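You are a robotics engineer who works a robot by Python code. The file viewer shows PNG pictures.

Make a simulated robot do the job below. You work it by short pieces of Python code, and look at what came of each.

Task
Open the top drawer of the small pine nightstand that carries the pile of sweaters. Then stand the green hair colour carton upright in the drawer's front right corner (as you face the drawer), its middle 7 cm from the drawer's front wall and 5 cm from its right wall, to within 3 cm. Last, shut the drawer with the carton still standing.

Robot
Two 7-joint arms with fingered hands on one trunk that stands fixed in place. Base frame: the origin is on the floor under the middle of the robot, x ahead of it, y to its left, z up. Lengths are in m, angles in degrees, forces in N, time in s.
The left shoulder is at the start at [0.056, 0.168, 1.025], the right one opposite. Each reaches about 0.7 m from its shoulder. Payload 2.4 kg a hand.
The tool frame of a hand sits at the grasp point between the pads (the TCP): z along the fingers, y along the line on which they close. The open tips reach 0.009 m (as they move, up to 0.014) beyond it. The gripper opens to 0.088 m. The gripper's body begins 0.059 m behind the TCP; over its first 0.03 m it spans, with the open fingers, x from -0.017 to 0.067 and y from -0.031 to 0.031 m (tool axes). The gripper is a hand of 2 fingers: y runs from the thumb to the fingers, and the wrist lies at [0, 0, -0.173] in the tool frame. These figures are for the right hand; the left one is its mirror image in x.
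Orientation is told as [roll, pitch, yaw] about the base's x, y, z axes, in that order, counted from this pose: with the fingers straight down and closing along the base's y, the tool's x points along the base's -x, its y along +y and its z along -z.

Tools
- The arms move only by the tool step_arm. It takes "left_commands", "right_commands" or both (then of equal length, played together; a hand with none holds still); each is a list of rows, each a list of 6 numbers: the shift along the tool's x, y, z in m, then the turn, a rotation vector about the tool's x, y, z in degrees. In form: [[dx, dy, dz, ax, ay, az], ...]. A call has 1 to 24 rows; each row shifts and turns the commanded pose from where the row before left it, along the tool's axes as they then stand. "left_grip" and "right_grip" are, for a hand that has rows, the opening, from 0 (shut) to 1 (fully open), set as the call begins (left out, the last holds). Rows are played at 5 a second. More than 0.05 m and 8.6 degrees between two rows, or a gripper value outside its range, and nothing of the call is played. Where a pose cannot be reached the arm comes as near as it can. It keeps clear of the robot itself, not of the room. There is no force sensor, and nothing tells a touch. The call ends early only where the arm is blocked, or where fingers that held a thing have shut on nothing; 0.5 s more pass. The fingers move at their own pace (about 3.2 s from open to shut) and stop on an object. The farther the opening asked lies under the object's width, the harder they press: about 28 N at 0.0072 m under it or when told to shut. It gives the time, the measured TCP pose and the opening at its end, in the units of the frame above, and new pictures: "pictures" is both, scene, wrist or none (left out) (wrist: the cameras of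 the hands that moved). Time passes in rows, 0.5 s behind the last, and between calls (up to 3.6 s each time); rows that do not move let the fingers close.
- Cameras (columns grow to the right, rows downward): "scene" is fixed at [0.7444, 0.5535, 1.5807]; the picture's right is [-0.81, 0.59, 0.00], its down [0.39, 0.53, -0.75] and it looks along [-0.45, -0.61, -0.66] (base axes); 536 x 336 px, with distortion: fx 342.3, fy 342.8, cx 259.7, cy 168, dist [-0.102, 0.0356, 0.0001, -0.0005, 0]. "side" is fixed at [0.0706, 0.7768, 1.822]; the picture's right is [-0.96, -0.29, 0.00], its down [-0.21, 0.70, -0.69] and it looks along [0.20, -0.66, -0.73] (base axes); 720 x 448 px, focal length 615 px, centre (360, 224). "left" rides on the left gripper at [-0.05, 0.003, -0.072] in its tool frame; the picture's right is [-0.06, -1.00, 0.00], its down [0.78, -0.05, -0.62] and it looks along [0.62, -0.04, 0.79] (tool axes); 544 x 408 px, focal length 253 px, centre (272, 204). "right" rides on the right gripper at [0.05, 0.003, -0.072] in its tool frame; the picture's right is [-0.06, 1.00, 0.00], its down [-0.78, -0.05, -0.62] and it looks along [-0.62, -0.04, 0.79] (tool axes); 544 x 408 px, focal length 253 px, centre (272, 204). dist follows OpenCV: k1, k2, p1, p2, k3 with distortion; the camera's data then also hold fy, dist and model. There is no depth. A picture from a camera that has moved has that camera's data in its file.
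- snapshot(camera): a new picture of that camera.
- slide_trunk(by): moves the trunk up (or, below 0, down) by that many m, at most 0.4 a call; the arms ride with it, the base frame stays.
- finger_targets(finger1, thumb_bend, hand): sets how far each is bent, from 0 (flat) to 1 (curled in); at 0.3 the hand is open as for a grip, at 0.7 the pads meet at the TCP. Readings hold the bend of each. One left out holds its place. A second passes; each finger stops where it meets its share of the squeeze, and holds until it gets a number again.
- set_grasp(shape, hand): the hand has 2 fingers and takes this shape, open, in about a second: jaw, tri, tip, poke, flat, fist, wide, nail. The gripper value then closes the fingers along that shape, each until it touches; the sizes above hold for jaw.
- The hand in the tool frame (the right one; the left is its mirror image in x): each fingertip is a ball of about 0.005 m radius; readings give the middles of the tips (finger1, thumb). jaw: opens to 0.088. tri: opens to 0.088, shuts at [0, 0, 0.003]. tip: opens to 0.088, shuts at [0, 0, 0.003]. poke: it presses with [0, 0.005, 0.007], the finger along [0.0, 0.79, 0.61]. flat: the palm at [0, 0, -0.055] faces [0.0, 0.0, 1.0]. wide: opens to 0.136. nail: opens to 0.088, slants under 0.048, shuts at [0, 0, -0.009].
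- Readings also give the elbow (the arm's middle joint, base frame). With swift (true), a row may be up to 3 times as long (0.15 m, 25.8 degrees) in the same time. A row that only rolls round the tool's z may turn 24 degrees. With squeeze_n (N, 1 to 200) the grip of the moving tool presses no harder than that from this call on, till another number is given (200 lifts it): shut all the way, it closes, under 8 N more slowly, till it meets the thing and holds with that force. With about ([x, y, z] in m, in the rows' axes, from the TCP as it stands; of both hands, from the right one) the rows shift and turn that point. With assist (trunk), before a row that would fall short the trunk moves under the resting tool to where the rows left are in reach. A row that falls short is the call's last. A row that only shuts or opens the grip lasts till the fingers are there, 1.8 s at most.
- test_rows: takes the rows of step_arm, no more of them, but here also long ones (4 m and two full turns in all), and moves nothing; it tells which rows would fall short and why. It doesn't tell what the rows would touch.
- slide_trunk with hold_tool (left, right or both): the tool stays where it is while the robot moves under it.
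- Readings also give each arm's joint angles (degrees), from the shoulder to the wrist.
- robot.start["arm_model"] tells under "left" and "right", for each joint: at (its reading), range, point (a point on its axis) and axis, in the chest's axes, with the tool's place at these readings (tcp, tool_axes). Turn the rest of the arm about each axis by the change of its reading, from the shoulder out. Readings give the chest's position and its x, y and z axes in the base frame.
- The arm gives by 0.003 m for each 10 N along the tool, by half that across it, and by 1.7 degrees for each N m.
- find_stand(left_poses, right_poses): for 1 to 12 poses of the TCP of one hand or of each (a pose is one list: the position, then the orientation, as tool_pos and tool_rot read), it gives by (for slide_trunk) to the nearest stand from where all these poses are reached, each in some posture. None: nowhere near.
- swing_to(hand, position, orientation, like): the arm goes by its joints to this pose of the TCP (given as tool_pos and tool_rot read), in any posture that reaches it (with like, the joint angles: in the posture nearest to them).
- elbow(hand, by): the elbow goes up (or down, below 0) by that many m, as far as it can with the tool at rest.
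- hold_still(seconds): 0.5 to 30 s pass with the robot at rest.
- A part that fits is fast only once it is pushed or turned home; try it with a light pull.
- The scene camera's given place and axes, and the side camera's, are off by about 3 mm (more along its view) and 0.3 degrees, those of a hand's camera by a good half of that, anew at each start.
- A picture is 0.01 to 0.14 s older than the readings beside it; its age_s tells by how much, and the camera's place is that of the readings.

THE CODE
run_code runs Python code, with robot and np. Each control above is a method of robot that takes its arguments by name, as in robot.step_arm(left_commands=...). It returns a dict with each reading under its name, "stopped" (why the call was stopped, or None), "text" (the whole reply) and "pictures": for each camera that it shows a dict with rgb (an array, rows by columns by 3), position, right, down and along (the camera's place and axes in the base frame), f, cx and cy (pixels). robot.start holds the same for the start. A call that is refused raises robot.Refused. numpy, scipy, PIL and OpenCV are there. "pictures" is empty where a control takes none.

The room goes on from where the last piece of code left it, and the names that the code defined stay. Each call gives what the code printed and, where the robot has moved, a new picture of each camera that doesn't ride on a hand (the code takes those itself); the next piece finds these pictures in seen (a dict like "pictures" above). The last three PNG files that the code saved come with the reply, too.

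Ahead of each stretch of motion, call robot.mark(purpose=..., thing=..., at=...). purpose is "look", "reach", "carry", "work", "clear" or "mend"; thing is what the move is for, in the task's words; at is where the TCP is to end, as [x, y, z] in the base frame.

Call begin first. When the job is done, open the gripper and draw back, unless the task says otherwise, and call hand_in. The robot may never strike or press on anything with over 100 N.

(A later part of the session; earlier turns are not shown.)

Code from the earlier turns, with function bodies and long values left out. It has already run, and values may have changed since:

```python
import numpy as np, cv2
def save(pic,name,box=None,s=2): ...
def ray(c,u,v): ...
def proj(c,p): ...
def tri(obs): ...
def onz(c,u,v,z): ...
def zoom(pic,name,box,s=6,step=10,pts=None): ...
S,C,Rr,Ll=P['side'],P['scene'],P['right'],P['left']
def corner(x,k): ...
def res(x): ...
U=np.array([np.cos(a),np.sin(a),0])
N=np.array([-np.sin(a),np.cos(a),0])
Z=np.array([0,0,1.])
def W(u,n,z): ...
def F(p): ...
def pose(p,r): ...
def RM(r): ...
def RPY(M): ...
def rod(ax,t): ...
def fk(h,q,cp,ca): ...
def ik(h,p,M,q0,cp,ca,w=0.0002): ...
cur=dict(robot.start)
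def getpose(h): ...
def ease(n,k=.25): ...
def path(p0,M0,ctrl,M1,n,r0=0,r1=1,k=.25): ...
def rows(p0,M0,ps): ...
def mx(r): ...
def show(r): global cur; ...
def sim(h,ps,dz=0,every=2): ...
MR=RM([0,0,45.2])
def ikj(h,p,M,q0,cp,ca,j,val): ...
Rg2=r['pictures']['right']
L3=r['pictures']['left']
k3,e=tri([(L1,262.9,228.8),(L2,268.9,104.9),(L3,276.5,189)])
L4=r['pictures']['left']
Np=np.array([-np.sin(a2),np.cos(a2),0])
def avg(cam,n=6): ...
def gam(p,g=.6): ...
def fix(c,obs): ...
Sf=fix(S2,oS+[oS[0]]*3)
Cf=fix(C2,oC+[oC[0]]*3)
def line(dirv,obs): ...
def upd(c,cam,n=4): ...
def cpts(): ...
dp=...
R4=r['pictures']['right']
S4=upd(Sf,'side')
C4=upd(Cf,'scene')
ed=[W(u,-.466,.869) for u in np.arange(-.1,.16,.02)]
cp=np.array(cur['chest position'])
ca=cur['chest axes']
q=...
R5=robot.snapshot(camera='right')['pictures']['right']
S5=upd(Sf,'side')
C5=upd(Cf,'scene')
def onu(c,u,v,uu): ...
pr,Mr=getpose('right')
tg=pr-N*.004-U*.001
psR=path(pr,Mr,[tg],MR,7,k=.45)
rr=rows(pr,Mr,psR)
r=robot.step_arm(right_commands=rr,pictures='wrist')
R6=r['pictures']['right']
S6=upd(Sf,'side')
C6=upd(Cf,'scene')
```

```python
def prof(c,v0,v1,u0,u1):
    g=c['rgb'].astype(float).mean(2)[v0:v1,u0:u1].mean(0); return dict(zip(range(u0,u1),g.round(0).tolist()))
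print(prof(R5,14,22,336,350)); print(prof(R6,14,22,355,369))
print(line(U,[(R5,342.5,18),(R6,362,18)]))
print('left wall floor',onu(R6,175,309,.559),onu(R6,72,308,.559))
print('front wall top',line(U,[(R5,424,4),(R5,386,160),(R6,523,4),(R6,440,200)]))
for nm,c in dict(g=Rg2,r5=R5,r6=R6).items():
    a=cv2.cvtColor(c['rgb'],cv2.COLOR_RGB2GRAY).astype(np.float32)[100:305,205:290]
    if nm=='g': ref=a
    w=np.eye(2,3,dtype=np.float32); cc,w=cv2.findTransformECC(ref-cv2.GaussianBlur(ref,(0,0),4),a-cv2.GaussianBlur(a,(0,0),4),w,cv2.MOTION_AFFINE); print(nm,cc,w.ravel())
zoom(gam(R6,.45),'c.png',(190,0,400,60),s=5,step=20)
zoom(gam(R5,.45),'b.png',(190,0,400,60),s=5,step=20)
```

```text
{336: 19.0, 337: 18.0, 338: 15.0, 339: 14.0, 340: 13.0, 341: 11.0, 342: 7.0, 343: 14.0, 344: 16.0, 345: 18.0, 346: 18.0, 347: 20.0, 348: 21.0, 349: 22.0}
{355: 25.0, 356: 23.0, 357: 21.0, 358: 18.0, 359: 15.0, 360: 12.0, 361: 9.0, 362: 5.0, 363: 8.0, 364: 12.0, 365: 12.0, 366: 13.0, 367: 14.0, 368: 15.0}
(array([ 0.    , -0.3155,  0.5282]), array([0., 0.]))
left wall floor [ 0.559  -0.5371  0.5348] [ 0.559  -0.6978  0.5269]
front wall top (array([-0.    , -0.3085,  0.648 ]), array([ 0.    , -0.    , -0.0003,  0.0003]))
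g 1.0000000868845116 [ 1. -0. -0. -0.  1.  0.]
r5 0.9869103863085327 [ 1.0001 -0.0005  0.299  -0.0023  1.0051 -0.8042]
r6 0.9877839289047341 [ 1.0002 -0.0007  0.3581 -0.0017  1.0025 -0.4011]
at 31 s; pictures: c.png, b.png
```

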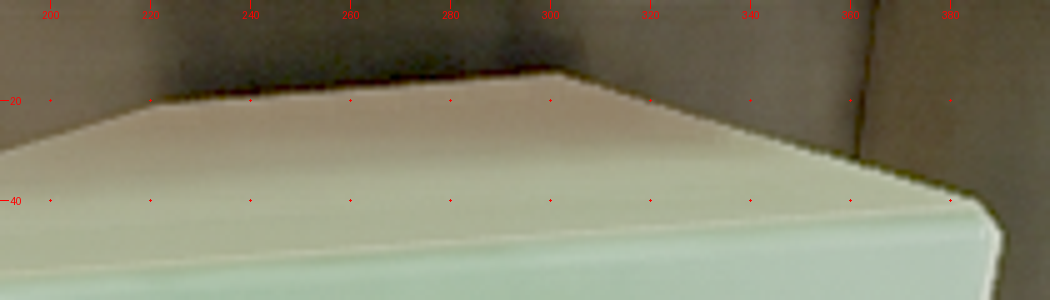

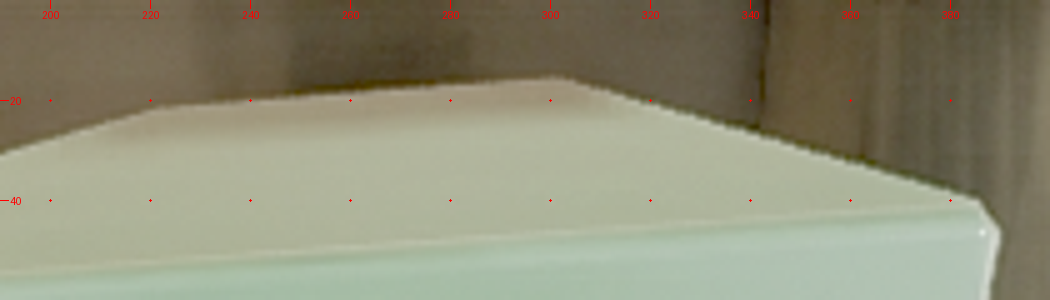

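```python
pr,Mr=getpose('right'); up=W(.23,-.36,.84)
psR=path(pr,Mr,[pr+Z*.10,pr+Z*.15,up],MR,10,k=.3); rr=rows(pr,Mr,psR); print(mx(rr)); sim('right',psR,every=2)
t=robot.test_rows(right_commands=rr)['text']; assert t.startswith('every'),t
robot.mark(purpose='clear',thing='green hair colour carton',at=up.tolist())
r=robot.step_arm(right_commands=[[0]*6],right_grip=.85,pictures='wrist'); show(r)
save(gam(r['pictures']['right']),'a.png')
assert r['right_opening']>.068
r=robot.step_arm(right_commands=rr,pictures='wrist'); show(r); print(F(r['right_tool_pos']),F(r['right_elbow']))
R7=r['pictures']['right']; zoom(gam(R7),'b.png',(130,0,430,260),s=4,step=20)
L6=robot.snapshot(camera='left')['pictures']['left']; zoom(L6,'c.png',(100,100,440,340),s=3,step=20)
```

```text
(np.float64(0.0276), np.float64(0.04))
0 [ 0.2688 -0.377   0.6638] [ 130.   26. -125.  100.  108.  -64.  -72.] 0.0 0.0 elb [ 0.3312 -0.2669  0.939 ]
2 [ 0.2687 -0.3769  0.7006] [ 134.   27. -122.  100.  112.  -68.  -74.] 0.0 0.0 elb [ 0.3227 -0.2706  0.956 ]
4 [ 0.2664 -0.3759  0.7556] [ 140.   28. -119.   99.  118.  -75.  -76.] 0.0 0.0 elb [ 0.3093 -0.2741  0.9791]
6 [ 0.2543 -0.3706  0.8089] [ 146.   30. -116.   98.  123.  -82.  -77.] 0.0 0.0 elb [ 0.2919 -0.2804  1.0006]
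8 [ 0.2333 -0.3615  0.8372] [ 151.   33. -114.  101.  126.  -86.  -76.] 0.0 0.0 elb [ 0.2748 -0.2926  1.0125]
9 [ 0.23 -0.36  0.84] [ 151.   33. -114.  102.  126.  -86.  -75.] 0.0 0.0 elb [ 0.2723 -0.2946  1.0136]
clock: 32.4
left_tool_pos: [0.4663, 0.0781, 0.6094]
left_tool_rot: [-0.6, -69.4, -43.7]
left_opening: 0.0145
left_shape: jaw
left_bend: [0.72, 0.67]
left_fingertips: [[0.0002, 0.0061, -0.0005], [-0.0002, -0.0032, -0.0025]]
left_joint angles: [29.3, 47.1, -36.0, 118.7, -136.3, 26.3, -88.5]
left_elbow: [0.1547, 0.354, 0.6652]
right_tool_pos: [0.4568, -0.0743, 0.6592]
right_tool_rot: [0.2, -0.2, 45.3]
right_opening: 0.0759
right_shape: jaw
right_bend: [0.36, 0.36]
right_fingertips: [[0.0003, 0.0442, 0.0037], [0.0002, -0.0432, 0.0033]]
right_joint angles: [130.5, 26.5, -125.1, 101.5, 107.7, -63.2, -71.0]
right_elbow: [0.3299, -0.2679, 0.9399]
right joints allow a turn about the tool's z of: [250.0, -100.0]
trunk travel left (down, up): [-0.086, 0.763]
chest position: [0.0773, -0.0009, 0.8583]
chest axes: [[0.9555, 0.0, -0.2949], [0.0, 1.0, 0.0], [0.2949, 0.0, 0.9555]]
clock: 34.9
left_tool_pos: [0.4663, 0.0783, 0.6094]
left_tool_rot: [-0.6, -69.4, -43.7]
left_opening: 0.0148
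left_shape: jaw
left_bend: [0.72, 0.67]
left_fingertips: [[0.0002, 0.0061, -0.0005], [-0.0002, -0.0032, -0.0025]]
left_joint angles: [29.4, 47.1, -36.0, 118.7, -136.1, 26.3, -88.5]
left_elbow: [0.1547, 0.354, 0.6652]
right_tool_pos: [0.4178, -0.0894, 0.8402]
right_tool_rot: [0.1, 0.3, 45.3]
right_opening: 0.0762
right_shape: jaw
right_bend: [0.36, 0.36]
right_fingertips: [[0.0003, 0.0442, 0.0037], [0.0002, -0.0432, 0.0033]]
right_joint angles: [151.7, 33.4, -113.4, 102.4, 126.2, -87.0, -75.0]
right_elbow: [0.2709, -0.298, 1.0129]
right joints allow a turn about the tool's z of: [260.0, -100.0]
trunk travel left (down, up): [-0.086, 0.763]
chest position: [0.0771, -0.0009, 0.8581]
chest axes: [[0.9555, 0.0, -0.2949], [0.0, 1.0, 0.0], [0.2949, 0.0, 0.9555]]
[ 0.2303 -0.3599  0.8402] [-0.0213 -0.4022  1.0129]
at 35 s; pictures: scene, side, a.png, b.png, c.png
```

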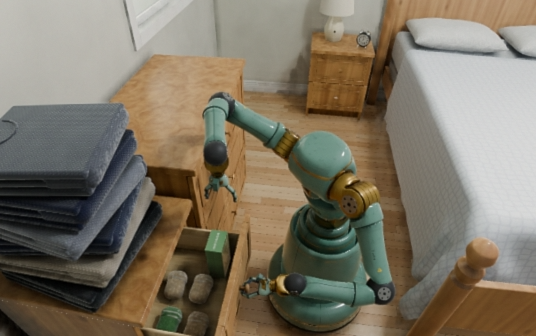

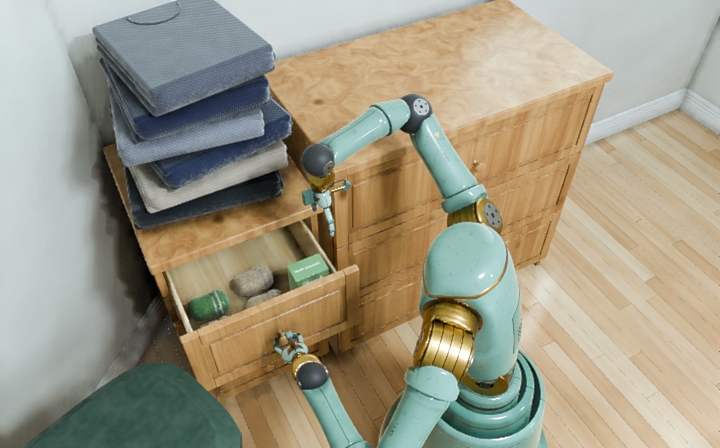

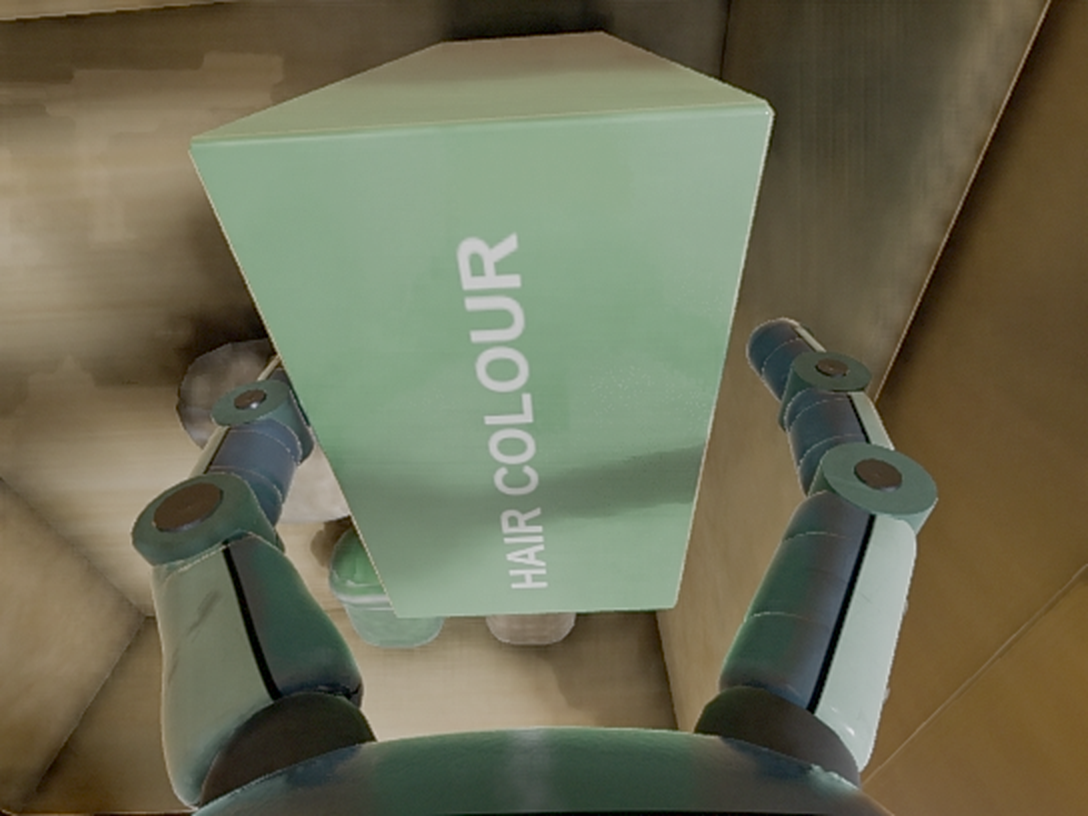

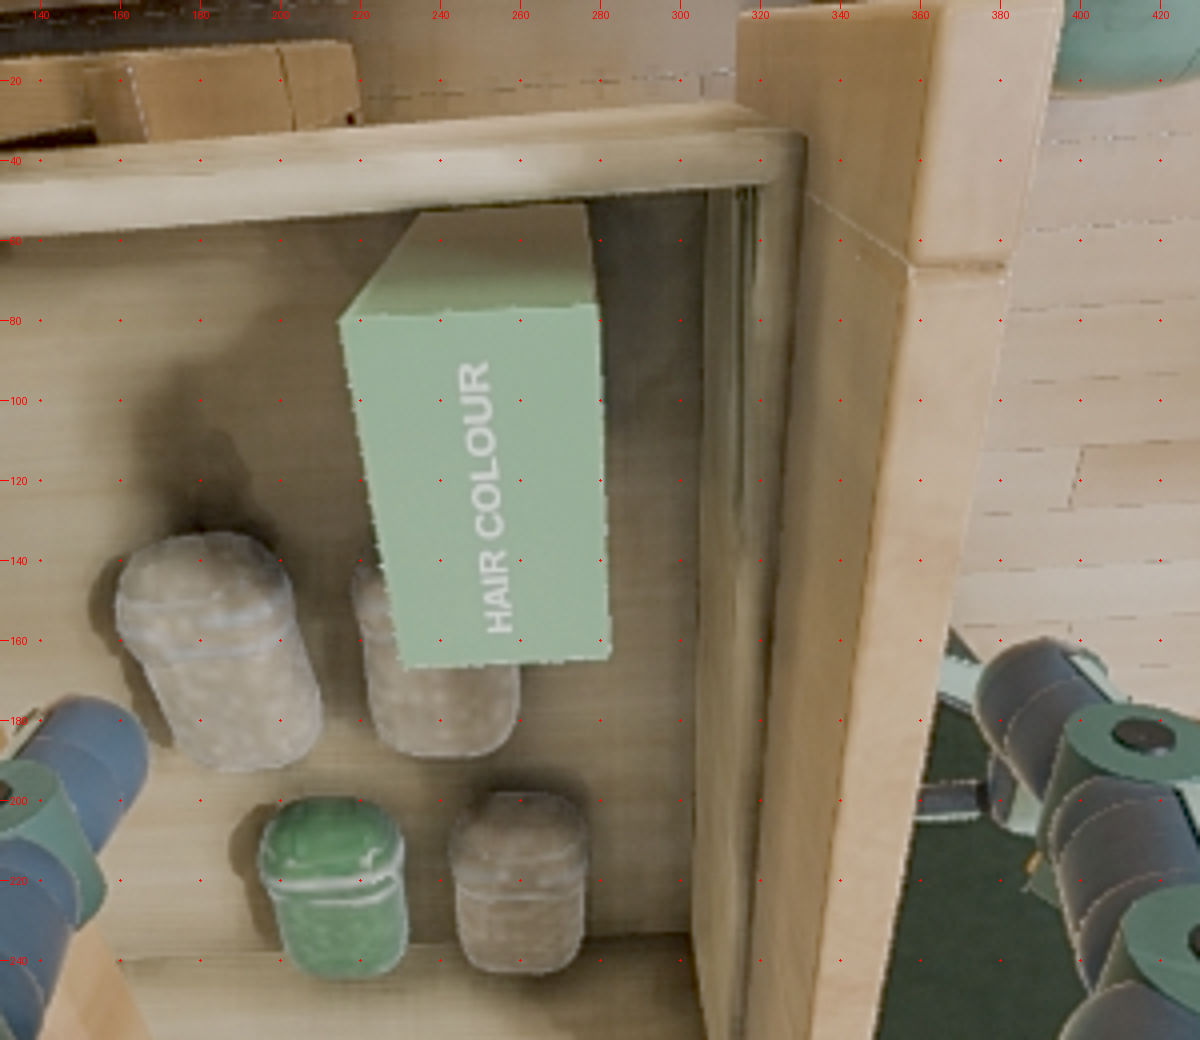

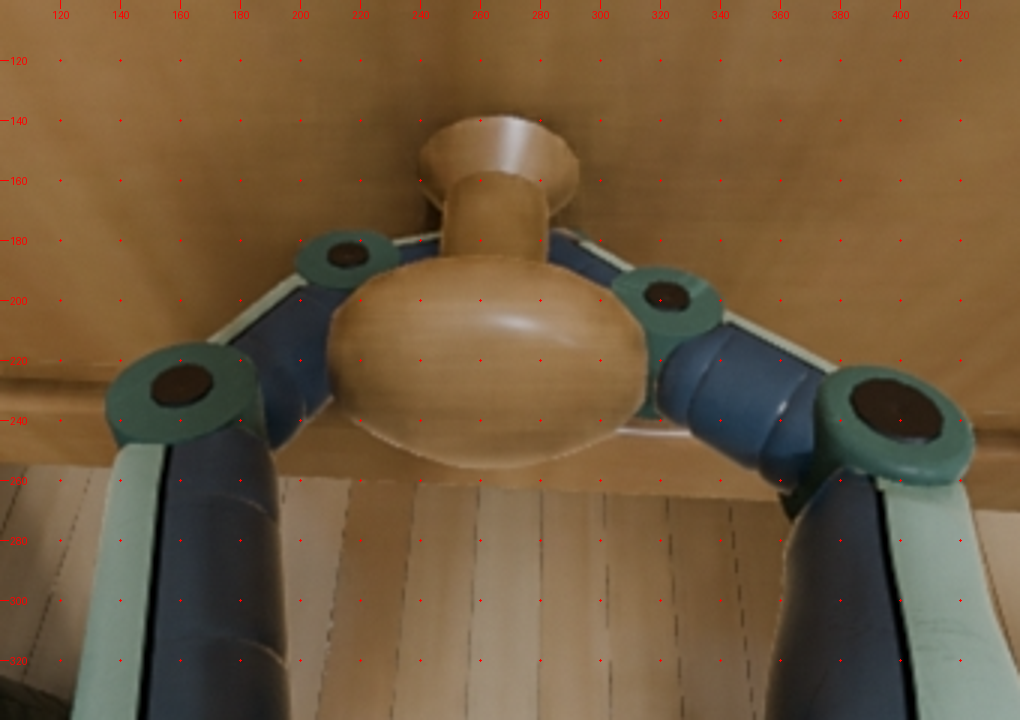

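```python
cs=np.array([F(onz(R7,u,v,.678)) for u,v in[(214.7,79),(279.3,76),(282.7,164.3),(230,167)]]); print(cs); cm=cs.mean(0)
rw=[F(onz(R7,u,v,.648)) for u,v in[(180,56),(250,51),(310,47)]]; fw=[F(onz(R7,u,v,.648)) for u,v in[(320,50),(316,130),(314,200)]]
print(rw,fw); print('to right wall',cm[0]-np.mean(rw,0)[0],'to front wall',np.mean(fw,0)[1]-cm[1],'to back of front panel',F(onz(R7,330,60,.648))[1]-cm[1])
o,d=ray(L6,262.5,220.5); kk=o+d*0.0298*253.3/106*1.015; print('knob',F(kk),F(k3))
o,d=ray(L3,276.5,189); print('knob shut same method',F(o+d*0.0298*253.3/89.5*1.015))
pl,Ml=getpose('left'); end=pl-.213*Np
psL=path(pl,Ml,[end],Ml,22,k=.35); rl=rows(pl,Ml,psL); print(mx(rl)); print(robot.test_rows(left_commands=rl)['text'])
```

```text
[[ 0.2251 -0.4109  0.678 ]
 [ 0.2263 -0.3561  0.678 ]
 [ 0.3105 -0.3564  0.678 ]
 [ 0.3102 -0.4119  0.678 ]]
[array([ 0.21  , -0.4451,  0.648 ]), array([ 0.2101, -0.3811,  0.648 ]), array([ 0.2104, -0.3273,  0.648 ])] [array([ 0.2133, -0.3183,  0.648 ]), array([ 0.2877, -0.3186,  0.648 ]), array([ 0.3826, -0.317 ,  0.648 ])]
to right wall 0.0578397977863713 to front wall 0.06586586971718222 to back of front panel 0.0751477622921633
knob [ 0.3861 -0.2596  0.6163] [ 0.3855 -0.4713  0.6184]
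knob shut same method [ 0.3852 -0.4738  0.617 ]
(np.float64(0.0149), np.float64(0.0))
every row is in reach
left fingertips at the last pose, as now bent (base frame): [[0.621, -0.065, 0.614], [0.614, -0.071, 0.614]]
at 35 s; pictures: scene, side
```

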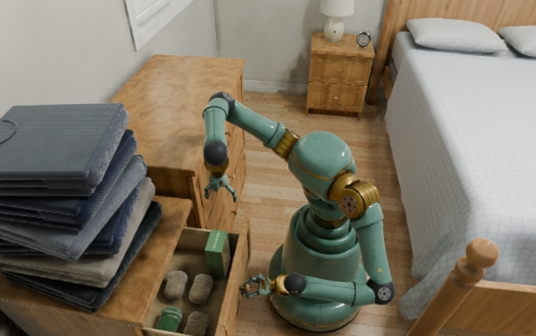

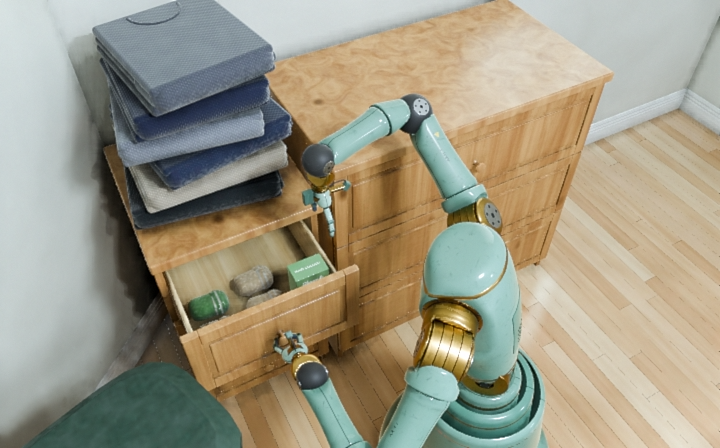

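```python
mid=pl-.15*Np
rl=rows(pl,Ml,path(pl,Ml,[mid],Ml,15,k=.35)); print(mx(rl))
robot.mark(purpose='work',thing='top drawer of the nightstand',at=end.tolist())
r=robot.step_arm(left_commands=rl,pictures='wrist'); show(r); print(F(r['left_tool_pos']),F(mid))
L7=r['pictures']['left']; zoom(L7,'c.png',(100,100,440,340),s=3,step=20)
R8=robot.snapshot(camera='right')['pictures']['right']; zoom(gam(R8),'b.png',(0,0,300,260),s=4,step=20,pts=[W(*c)-.15*Np for c in cs])
```

```text
(np.float64(0.0154), np.float64(0.0))
clock: 38.2
left_tool_pos: [0.5699, -0.0237, 0.6079]
left_tool_rot: [-0.5, -69.4, -43.8]
left_opening: 0.0126
left_shape: jaw
left_bend: [0.73, 0.76]
left_fingertips: [[-0.0002, 0.0048, -0.0009], [0.0002, -0.0004, -0.0016]]
left_joint angles: [51.3, 20.6, -45.5, 89.3, -138.4, 30.9, -93.7]
left_elbow: [0.2546, 0.2464, 0.6498]
right_tool_pos: [0.418, -0.089, 0.8404]
right_tool_rot: [-0.3, 0.2, 45.3]
right_opening: 0.0762
right_shape: jaw
right_bend: [0.36, 0.36]
right_fingertips: [[0.0003, 0.0442, 0.0037], [0.0002, -0.0432, 0.0033]]
right_joint angles: [151.7, 33.2, -113.4, 102.4, 125.9, -87.0, -74.9]
right_elbow: [0.2707, -0.2944, 1.0123]
left joints allow a turn about the tool's z of: [130.0, -160.0]
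trunk travel left (down, up): [-0.086, 0.763]
chest position: [0.0783, -0.0002, 0.8571]
chest axes: [[0.9557, 0.0, -0.2944], [0.0, 1.0, 0.0001], [0.2944, -0.0001, 0.9557]]
[ 0.384  -0.4218  0.6079] [ 0.3834 -0.4264  0.6094]
at 38 s; pictures: scene, side, c.png, b.png
```

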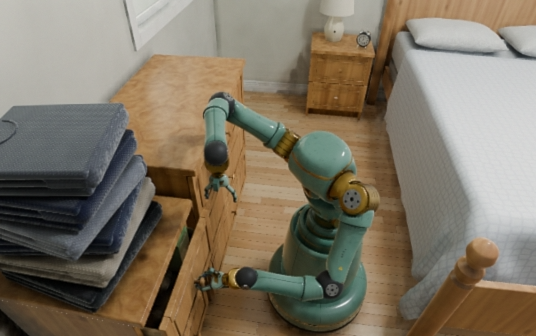

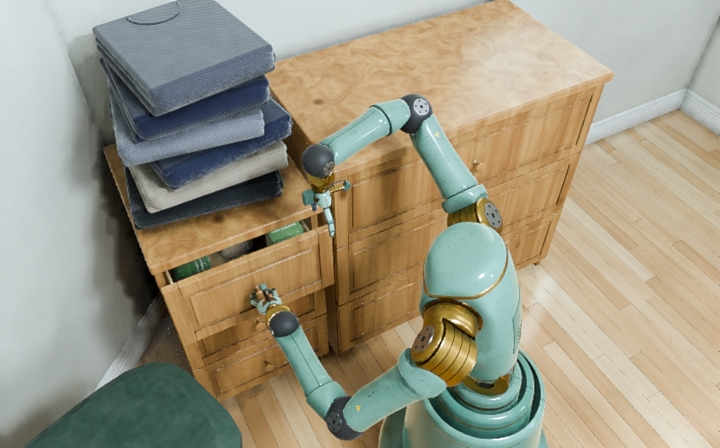

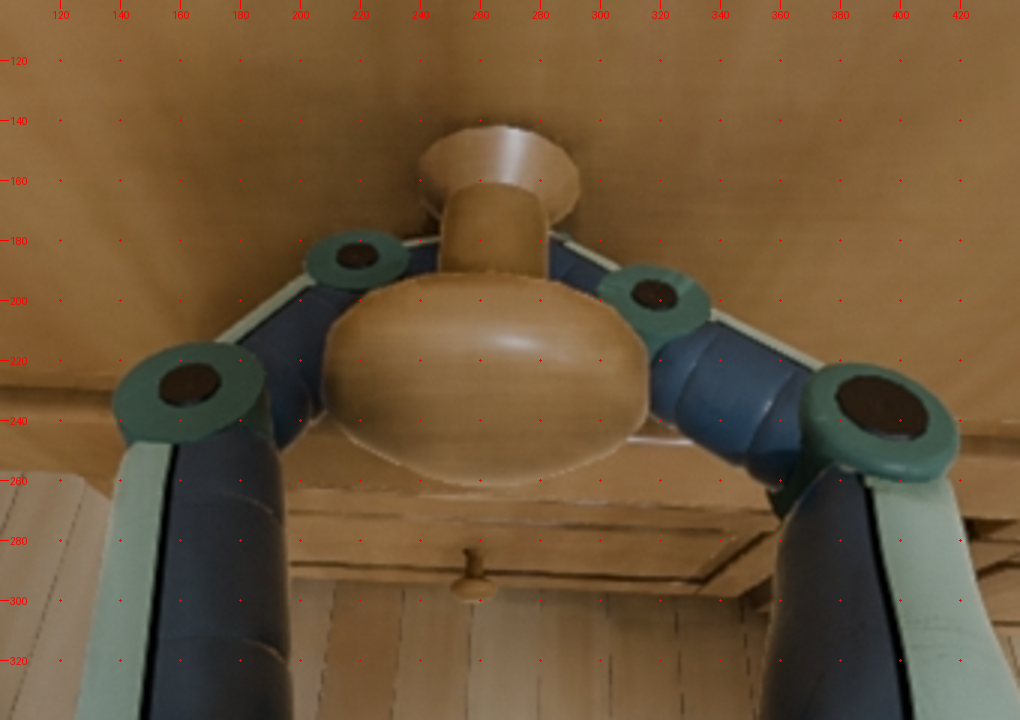

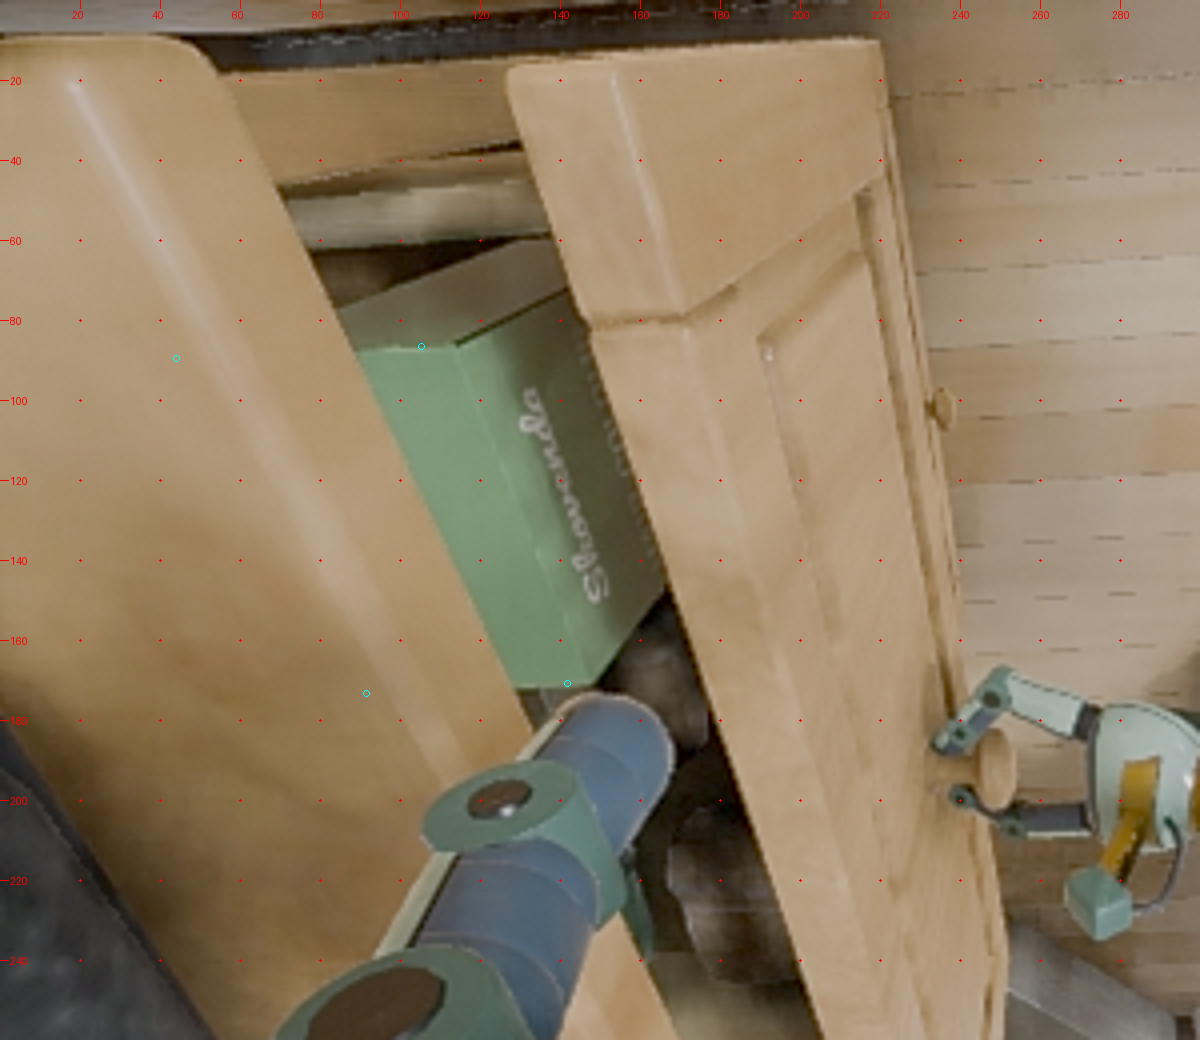

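```python
print('front now',F(onz(R8,219.5,10.5,.507)),'front when open',F(onz(R7,381,67,.722)),F(onz(R8,171,79,.722)))
pl2,Ml2=getpose('left'); end=pl2-.072*Np
rl=rows(pl2,Ml2,path(pl2,Ml2,[end],Ml2,12,k=.45)); print(mx(rl))
robot.mark(purpose='work',thing='top drawer of the nightstand',at=end.tolist())
r=robot.step_arm(left_commands=rl,pictures='wrist'); show(r); print(F(r['left_tool_pos']),F(end))
L8=r['pictures']['left']; zoom(L8,'c.png',(0,100,544,340),s=2,step=20,pts=[k3]); zoom(L4,'a.png',(0,100,544,340),s=2,step=20,pts=[k3])
R9=robot.snapshot(camera='right')['pictures']['right']; zoom(gam(R9),'b.png',(0,0,300,260),s=4,step=20,pts=[k3])
```

```text
front now [ 0.1802 -0.4263  0.507 ] front when open [ 0.2163 -0.2884  0.722 ] [ 0.2155 -0.4302  0.722 ]
(np.float64(0.0109), np.float64(0.0))
clock: 40.9
left_tool_pos: [0.6197, -0.0737, 0.6087]
left_tool_rot: [-0.6, -69.4, -43.7]
left_opening: 0.0131
left_shape: jaw
left_bend: [0.73, 0.76]
left_fingertips: [[0.0006, 0.0037, -0.0026], [-0.0001, -0.0003, -0.0029]]
left_joint angles: [62.6, 8.6, -50.5, 66.5, -131.9, 24.8, -100.3]
left_elbow: [0.297, 0.1873, 0.6769]
right_tool_pos: [0.4187, -0.0894, 0.8408]
right_tool_rot: [-0.3, 0.2, 45.3]
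right_opening: 0.0762
right_shape: jaw
right_bend: [0.36, 0.36]
right_fingertips: [[0.0003, 0.0442, 0.0037], [0.0002, -0.0432, 0.0033]]
right_joint angles: [151.6, 33.2, -113.4, 102.2, 125.9, -87.0, -75.0]
right_elbow: [0.2696, -0.2934, 1.0146]
left joints allow a turn about the tool's z of: [140.0, -320.0]
trunk travel left (down, up): [-0.086, 0.763]
chest position: [0.0754, 0.0003, 0.8565]
chest axes: [[0.9561, 0.0003, -0.293], [-0.0003, 1.0, -0.0001], [0.293, 0.0002, 0.9561]]
[ 0.3835 -0.4923  0.6087] [ 0.3839 -0.4938  0.6079]
at 41 s; pictures: scene, side, c.png, a.png, b.png
```

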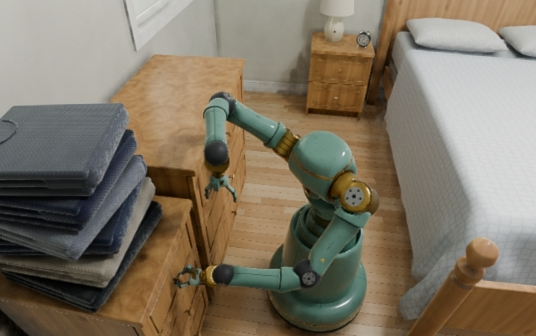

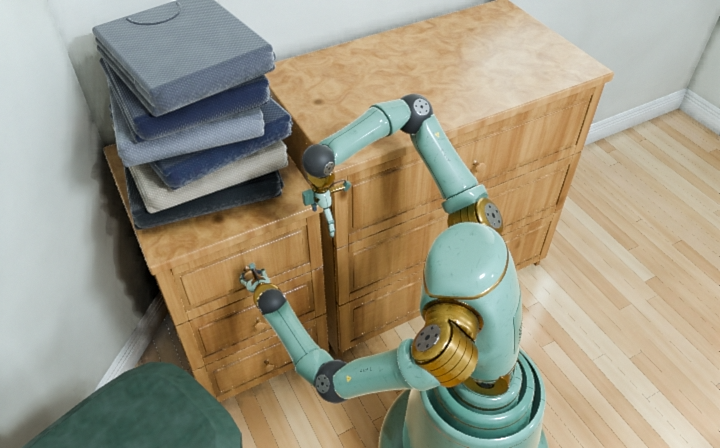

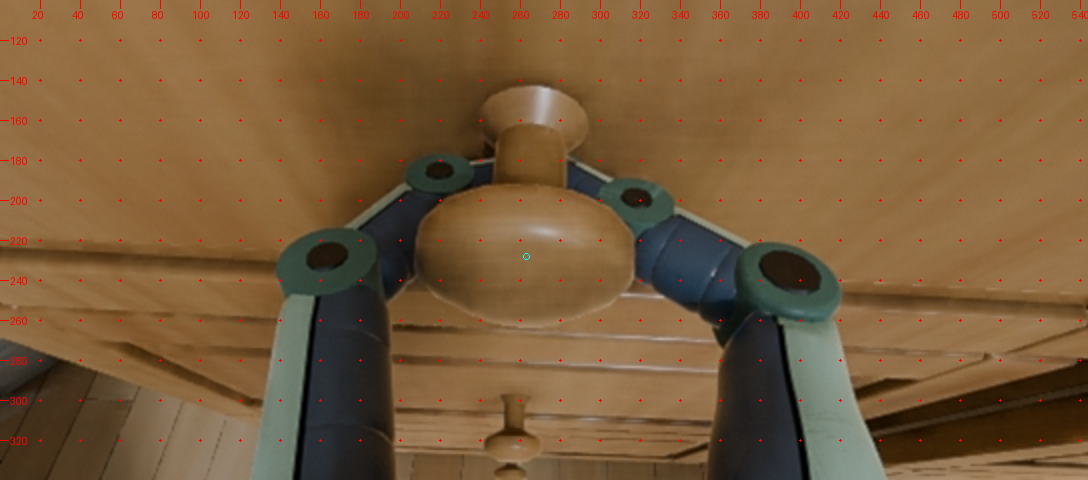

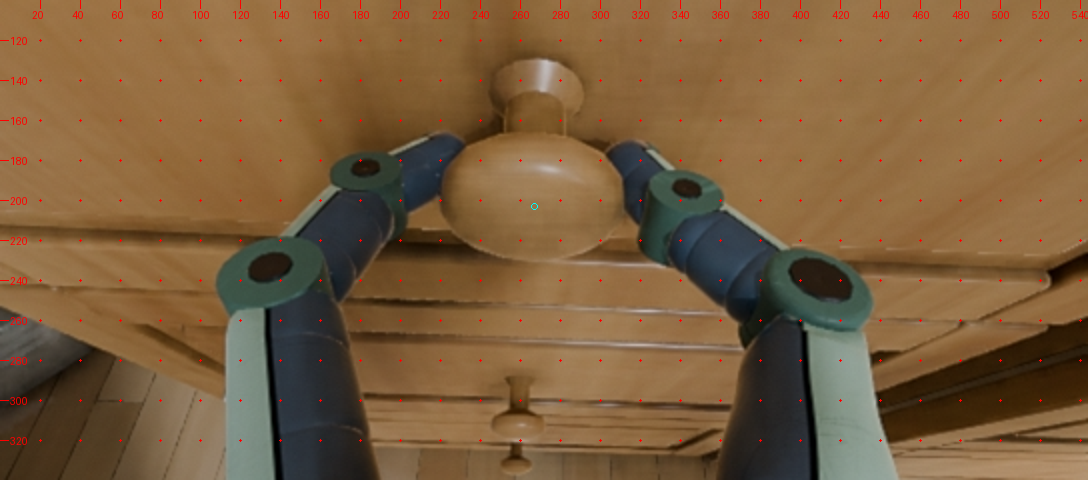

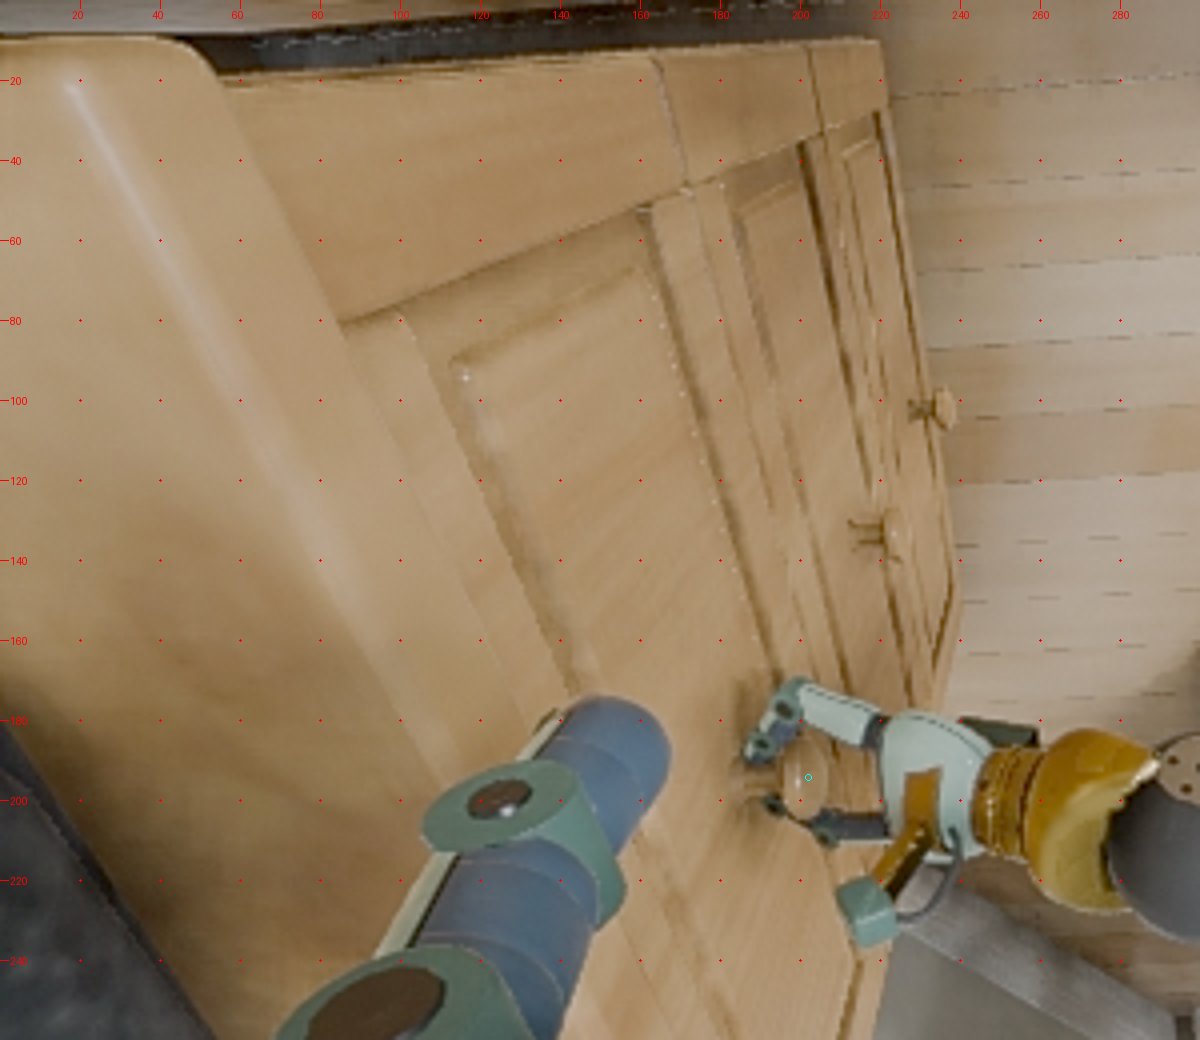

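```python
pl3,Ml3=getpose('left'); back=pl3+.13*Np+Z*.03
robot.mark(purpose='clear',thing='top drawer knob',at=back.tolist())
rl=rows(pl3,Ml3,[(pl3+Np*s,Ml3) for s in(.001,.003,.005,.007,.009,.010)])
r=robot.step_arm(left_commands=rl,left_grip=.8); cur.update({k:v for k,v in r.items() if k!='pictures'}); print(r['left_opening'],r['stopped'],F(r['left_tool_pos']))
assert r['left_opening']>.04 and r['stopped'] is None
pl3,Ml3=getpose('left')
r=robot.step_arm(left_commands=rows(pl3,Ml3,path(pl3,Ml3,[back],Ml3,8,k=.35)),pictures='wrist'); show(r)
L9=r['pictures']['left']; zoom(L9,'c.png',(0,0,544,408),s=2,step=40,pts=[k3])
R10=robot.snapshot(camera='right')['pictures']['right']; zoom(gam(R10),'b.png',(0,0,300,260),s=4,step=20,pts=[k3])
S9=avg('side',3)
save(np.hstack([S['rgb'][0:410,80:360],S9['rgb'][0:410,80:360]]),'a.png',s=2.5)
```

```text
0.0549 None [ 0.3838 -0.4862  0.6156]
clock: 46.0
left_tool_pos: [0.5283, 0.0191, 0.6378]
left_tool_rot: [0.0, -69.8, -44.5]
left_opening: 0.0713
left_shape: jaw
left_bend: [0.38, 0.38]
left_fingertips: [[0.0004, 0.04, 0.004], [0.0, -0.0398, 0.003]]
left_joint angles: [45.1, 31.7, -41.0, 107.2, -139.0, 35.9, -87.9]
left_elbow: [0.2236, 0.2966, 0.6507]
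right_tool_pos: [0.4191, -0.0894, 0.8407]
right_tool_rot: [-0.3, 0.2, 45.3]
right_opening: 0.0762
right_shape: jaw
right_bend: [0.36, 0.36]
right_fingertips: [[0.0003, 0.0442, 0.0037], [0.0002, -0.0432, 0.0033]]
right_joint angles: [151.5, 33.2, -113.3, 102.3, 125.9, -87.1, -74.9]
right_elbow: [0.2685, -0.2957, 1.0129]
left joints allow a turn about the tool's z of: [130.0, -180.0]
trunk travel left (down, up): [-0.086, 0.763]
chest position: [0.077, -0.0, 0.8575]
chest axes: [[0.9559, 0.0, -0.2937], [0.0, 1.0, 0.0], [0.2937, 0.0, 0.9559]]
at 46 s; pictures: scene, side, c.png, b.png, a.png
```

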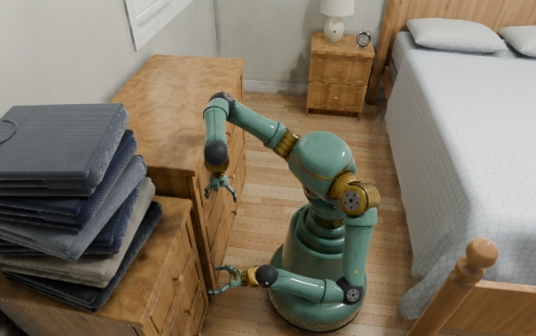

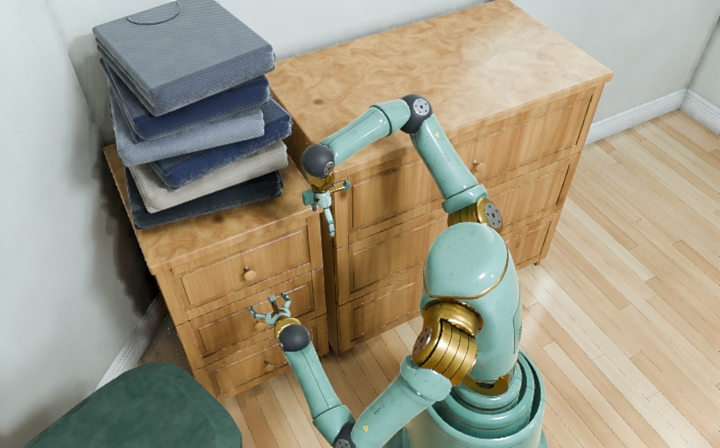

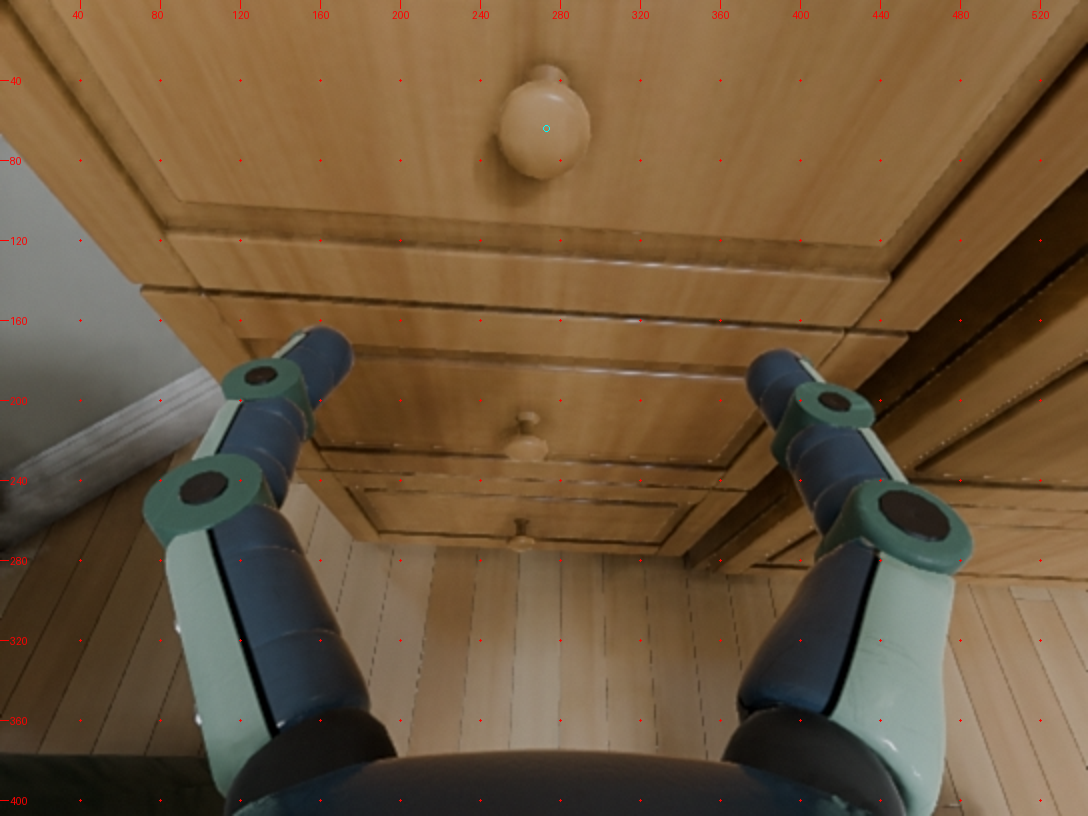

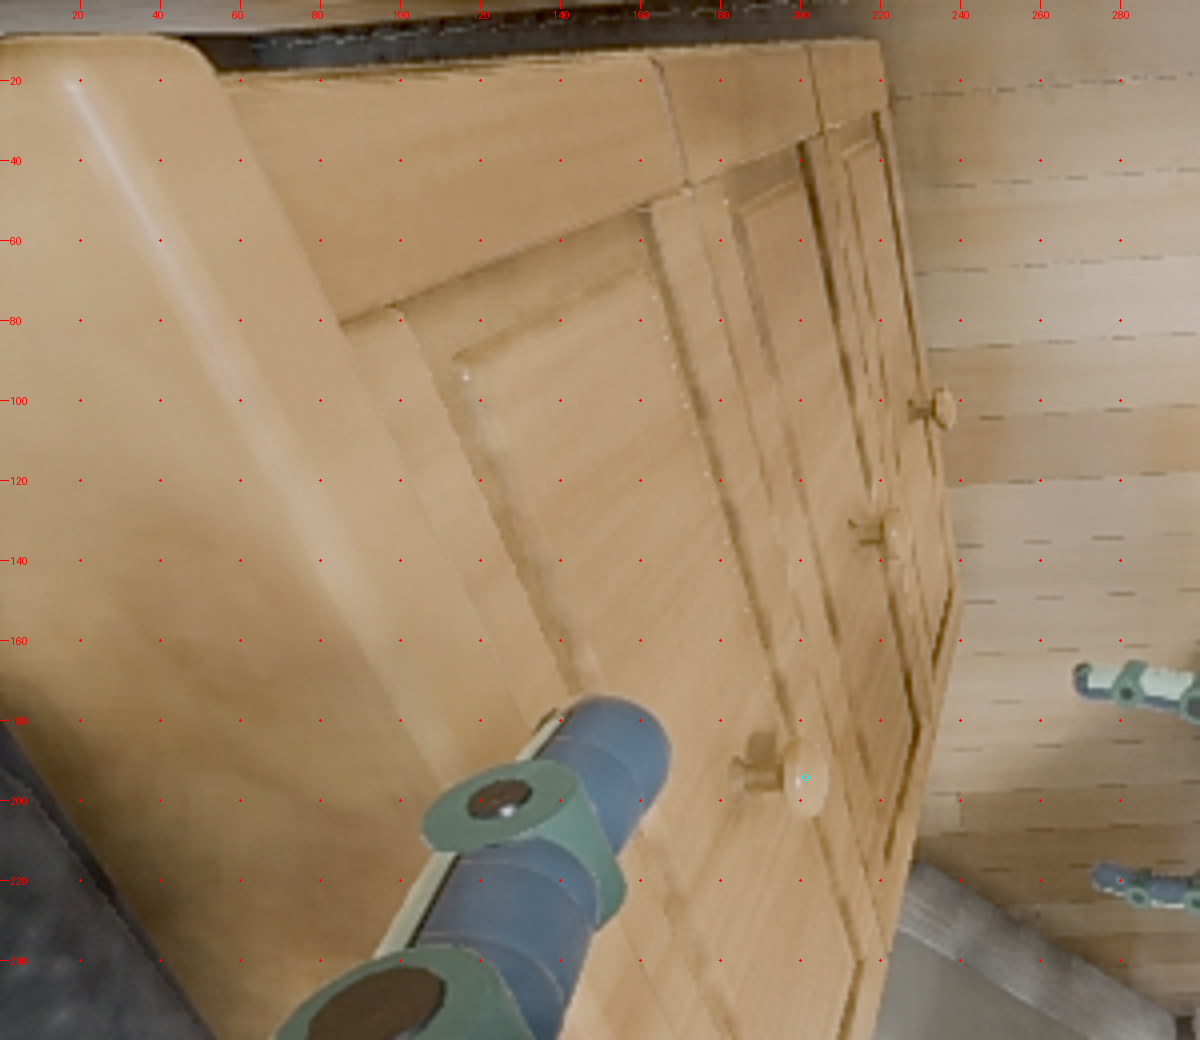

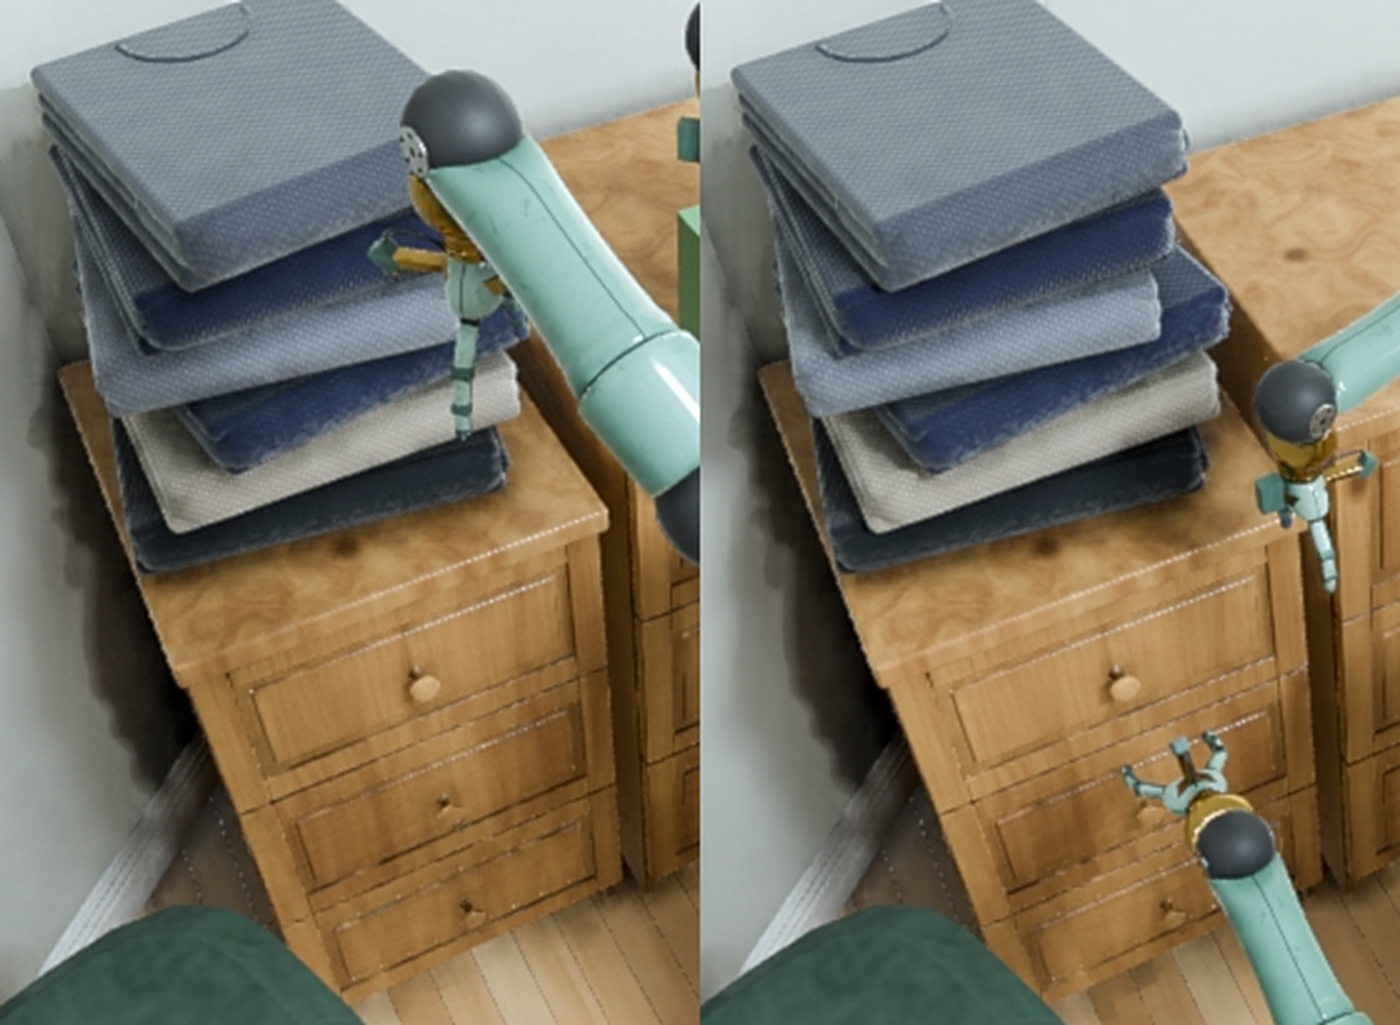

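Request:
hand_in()

```text
Handed in.
```

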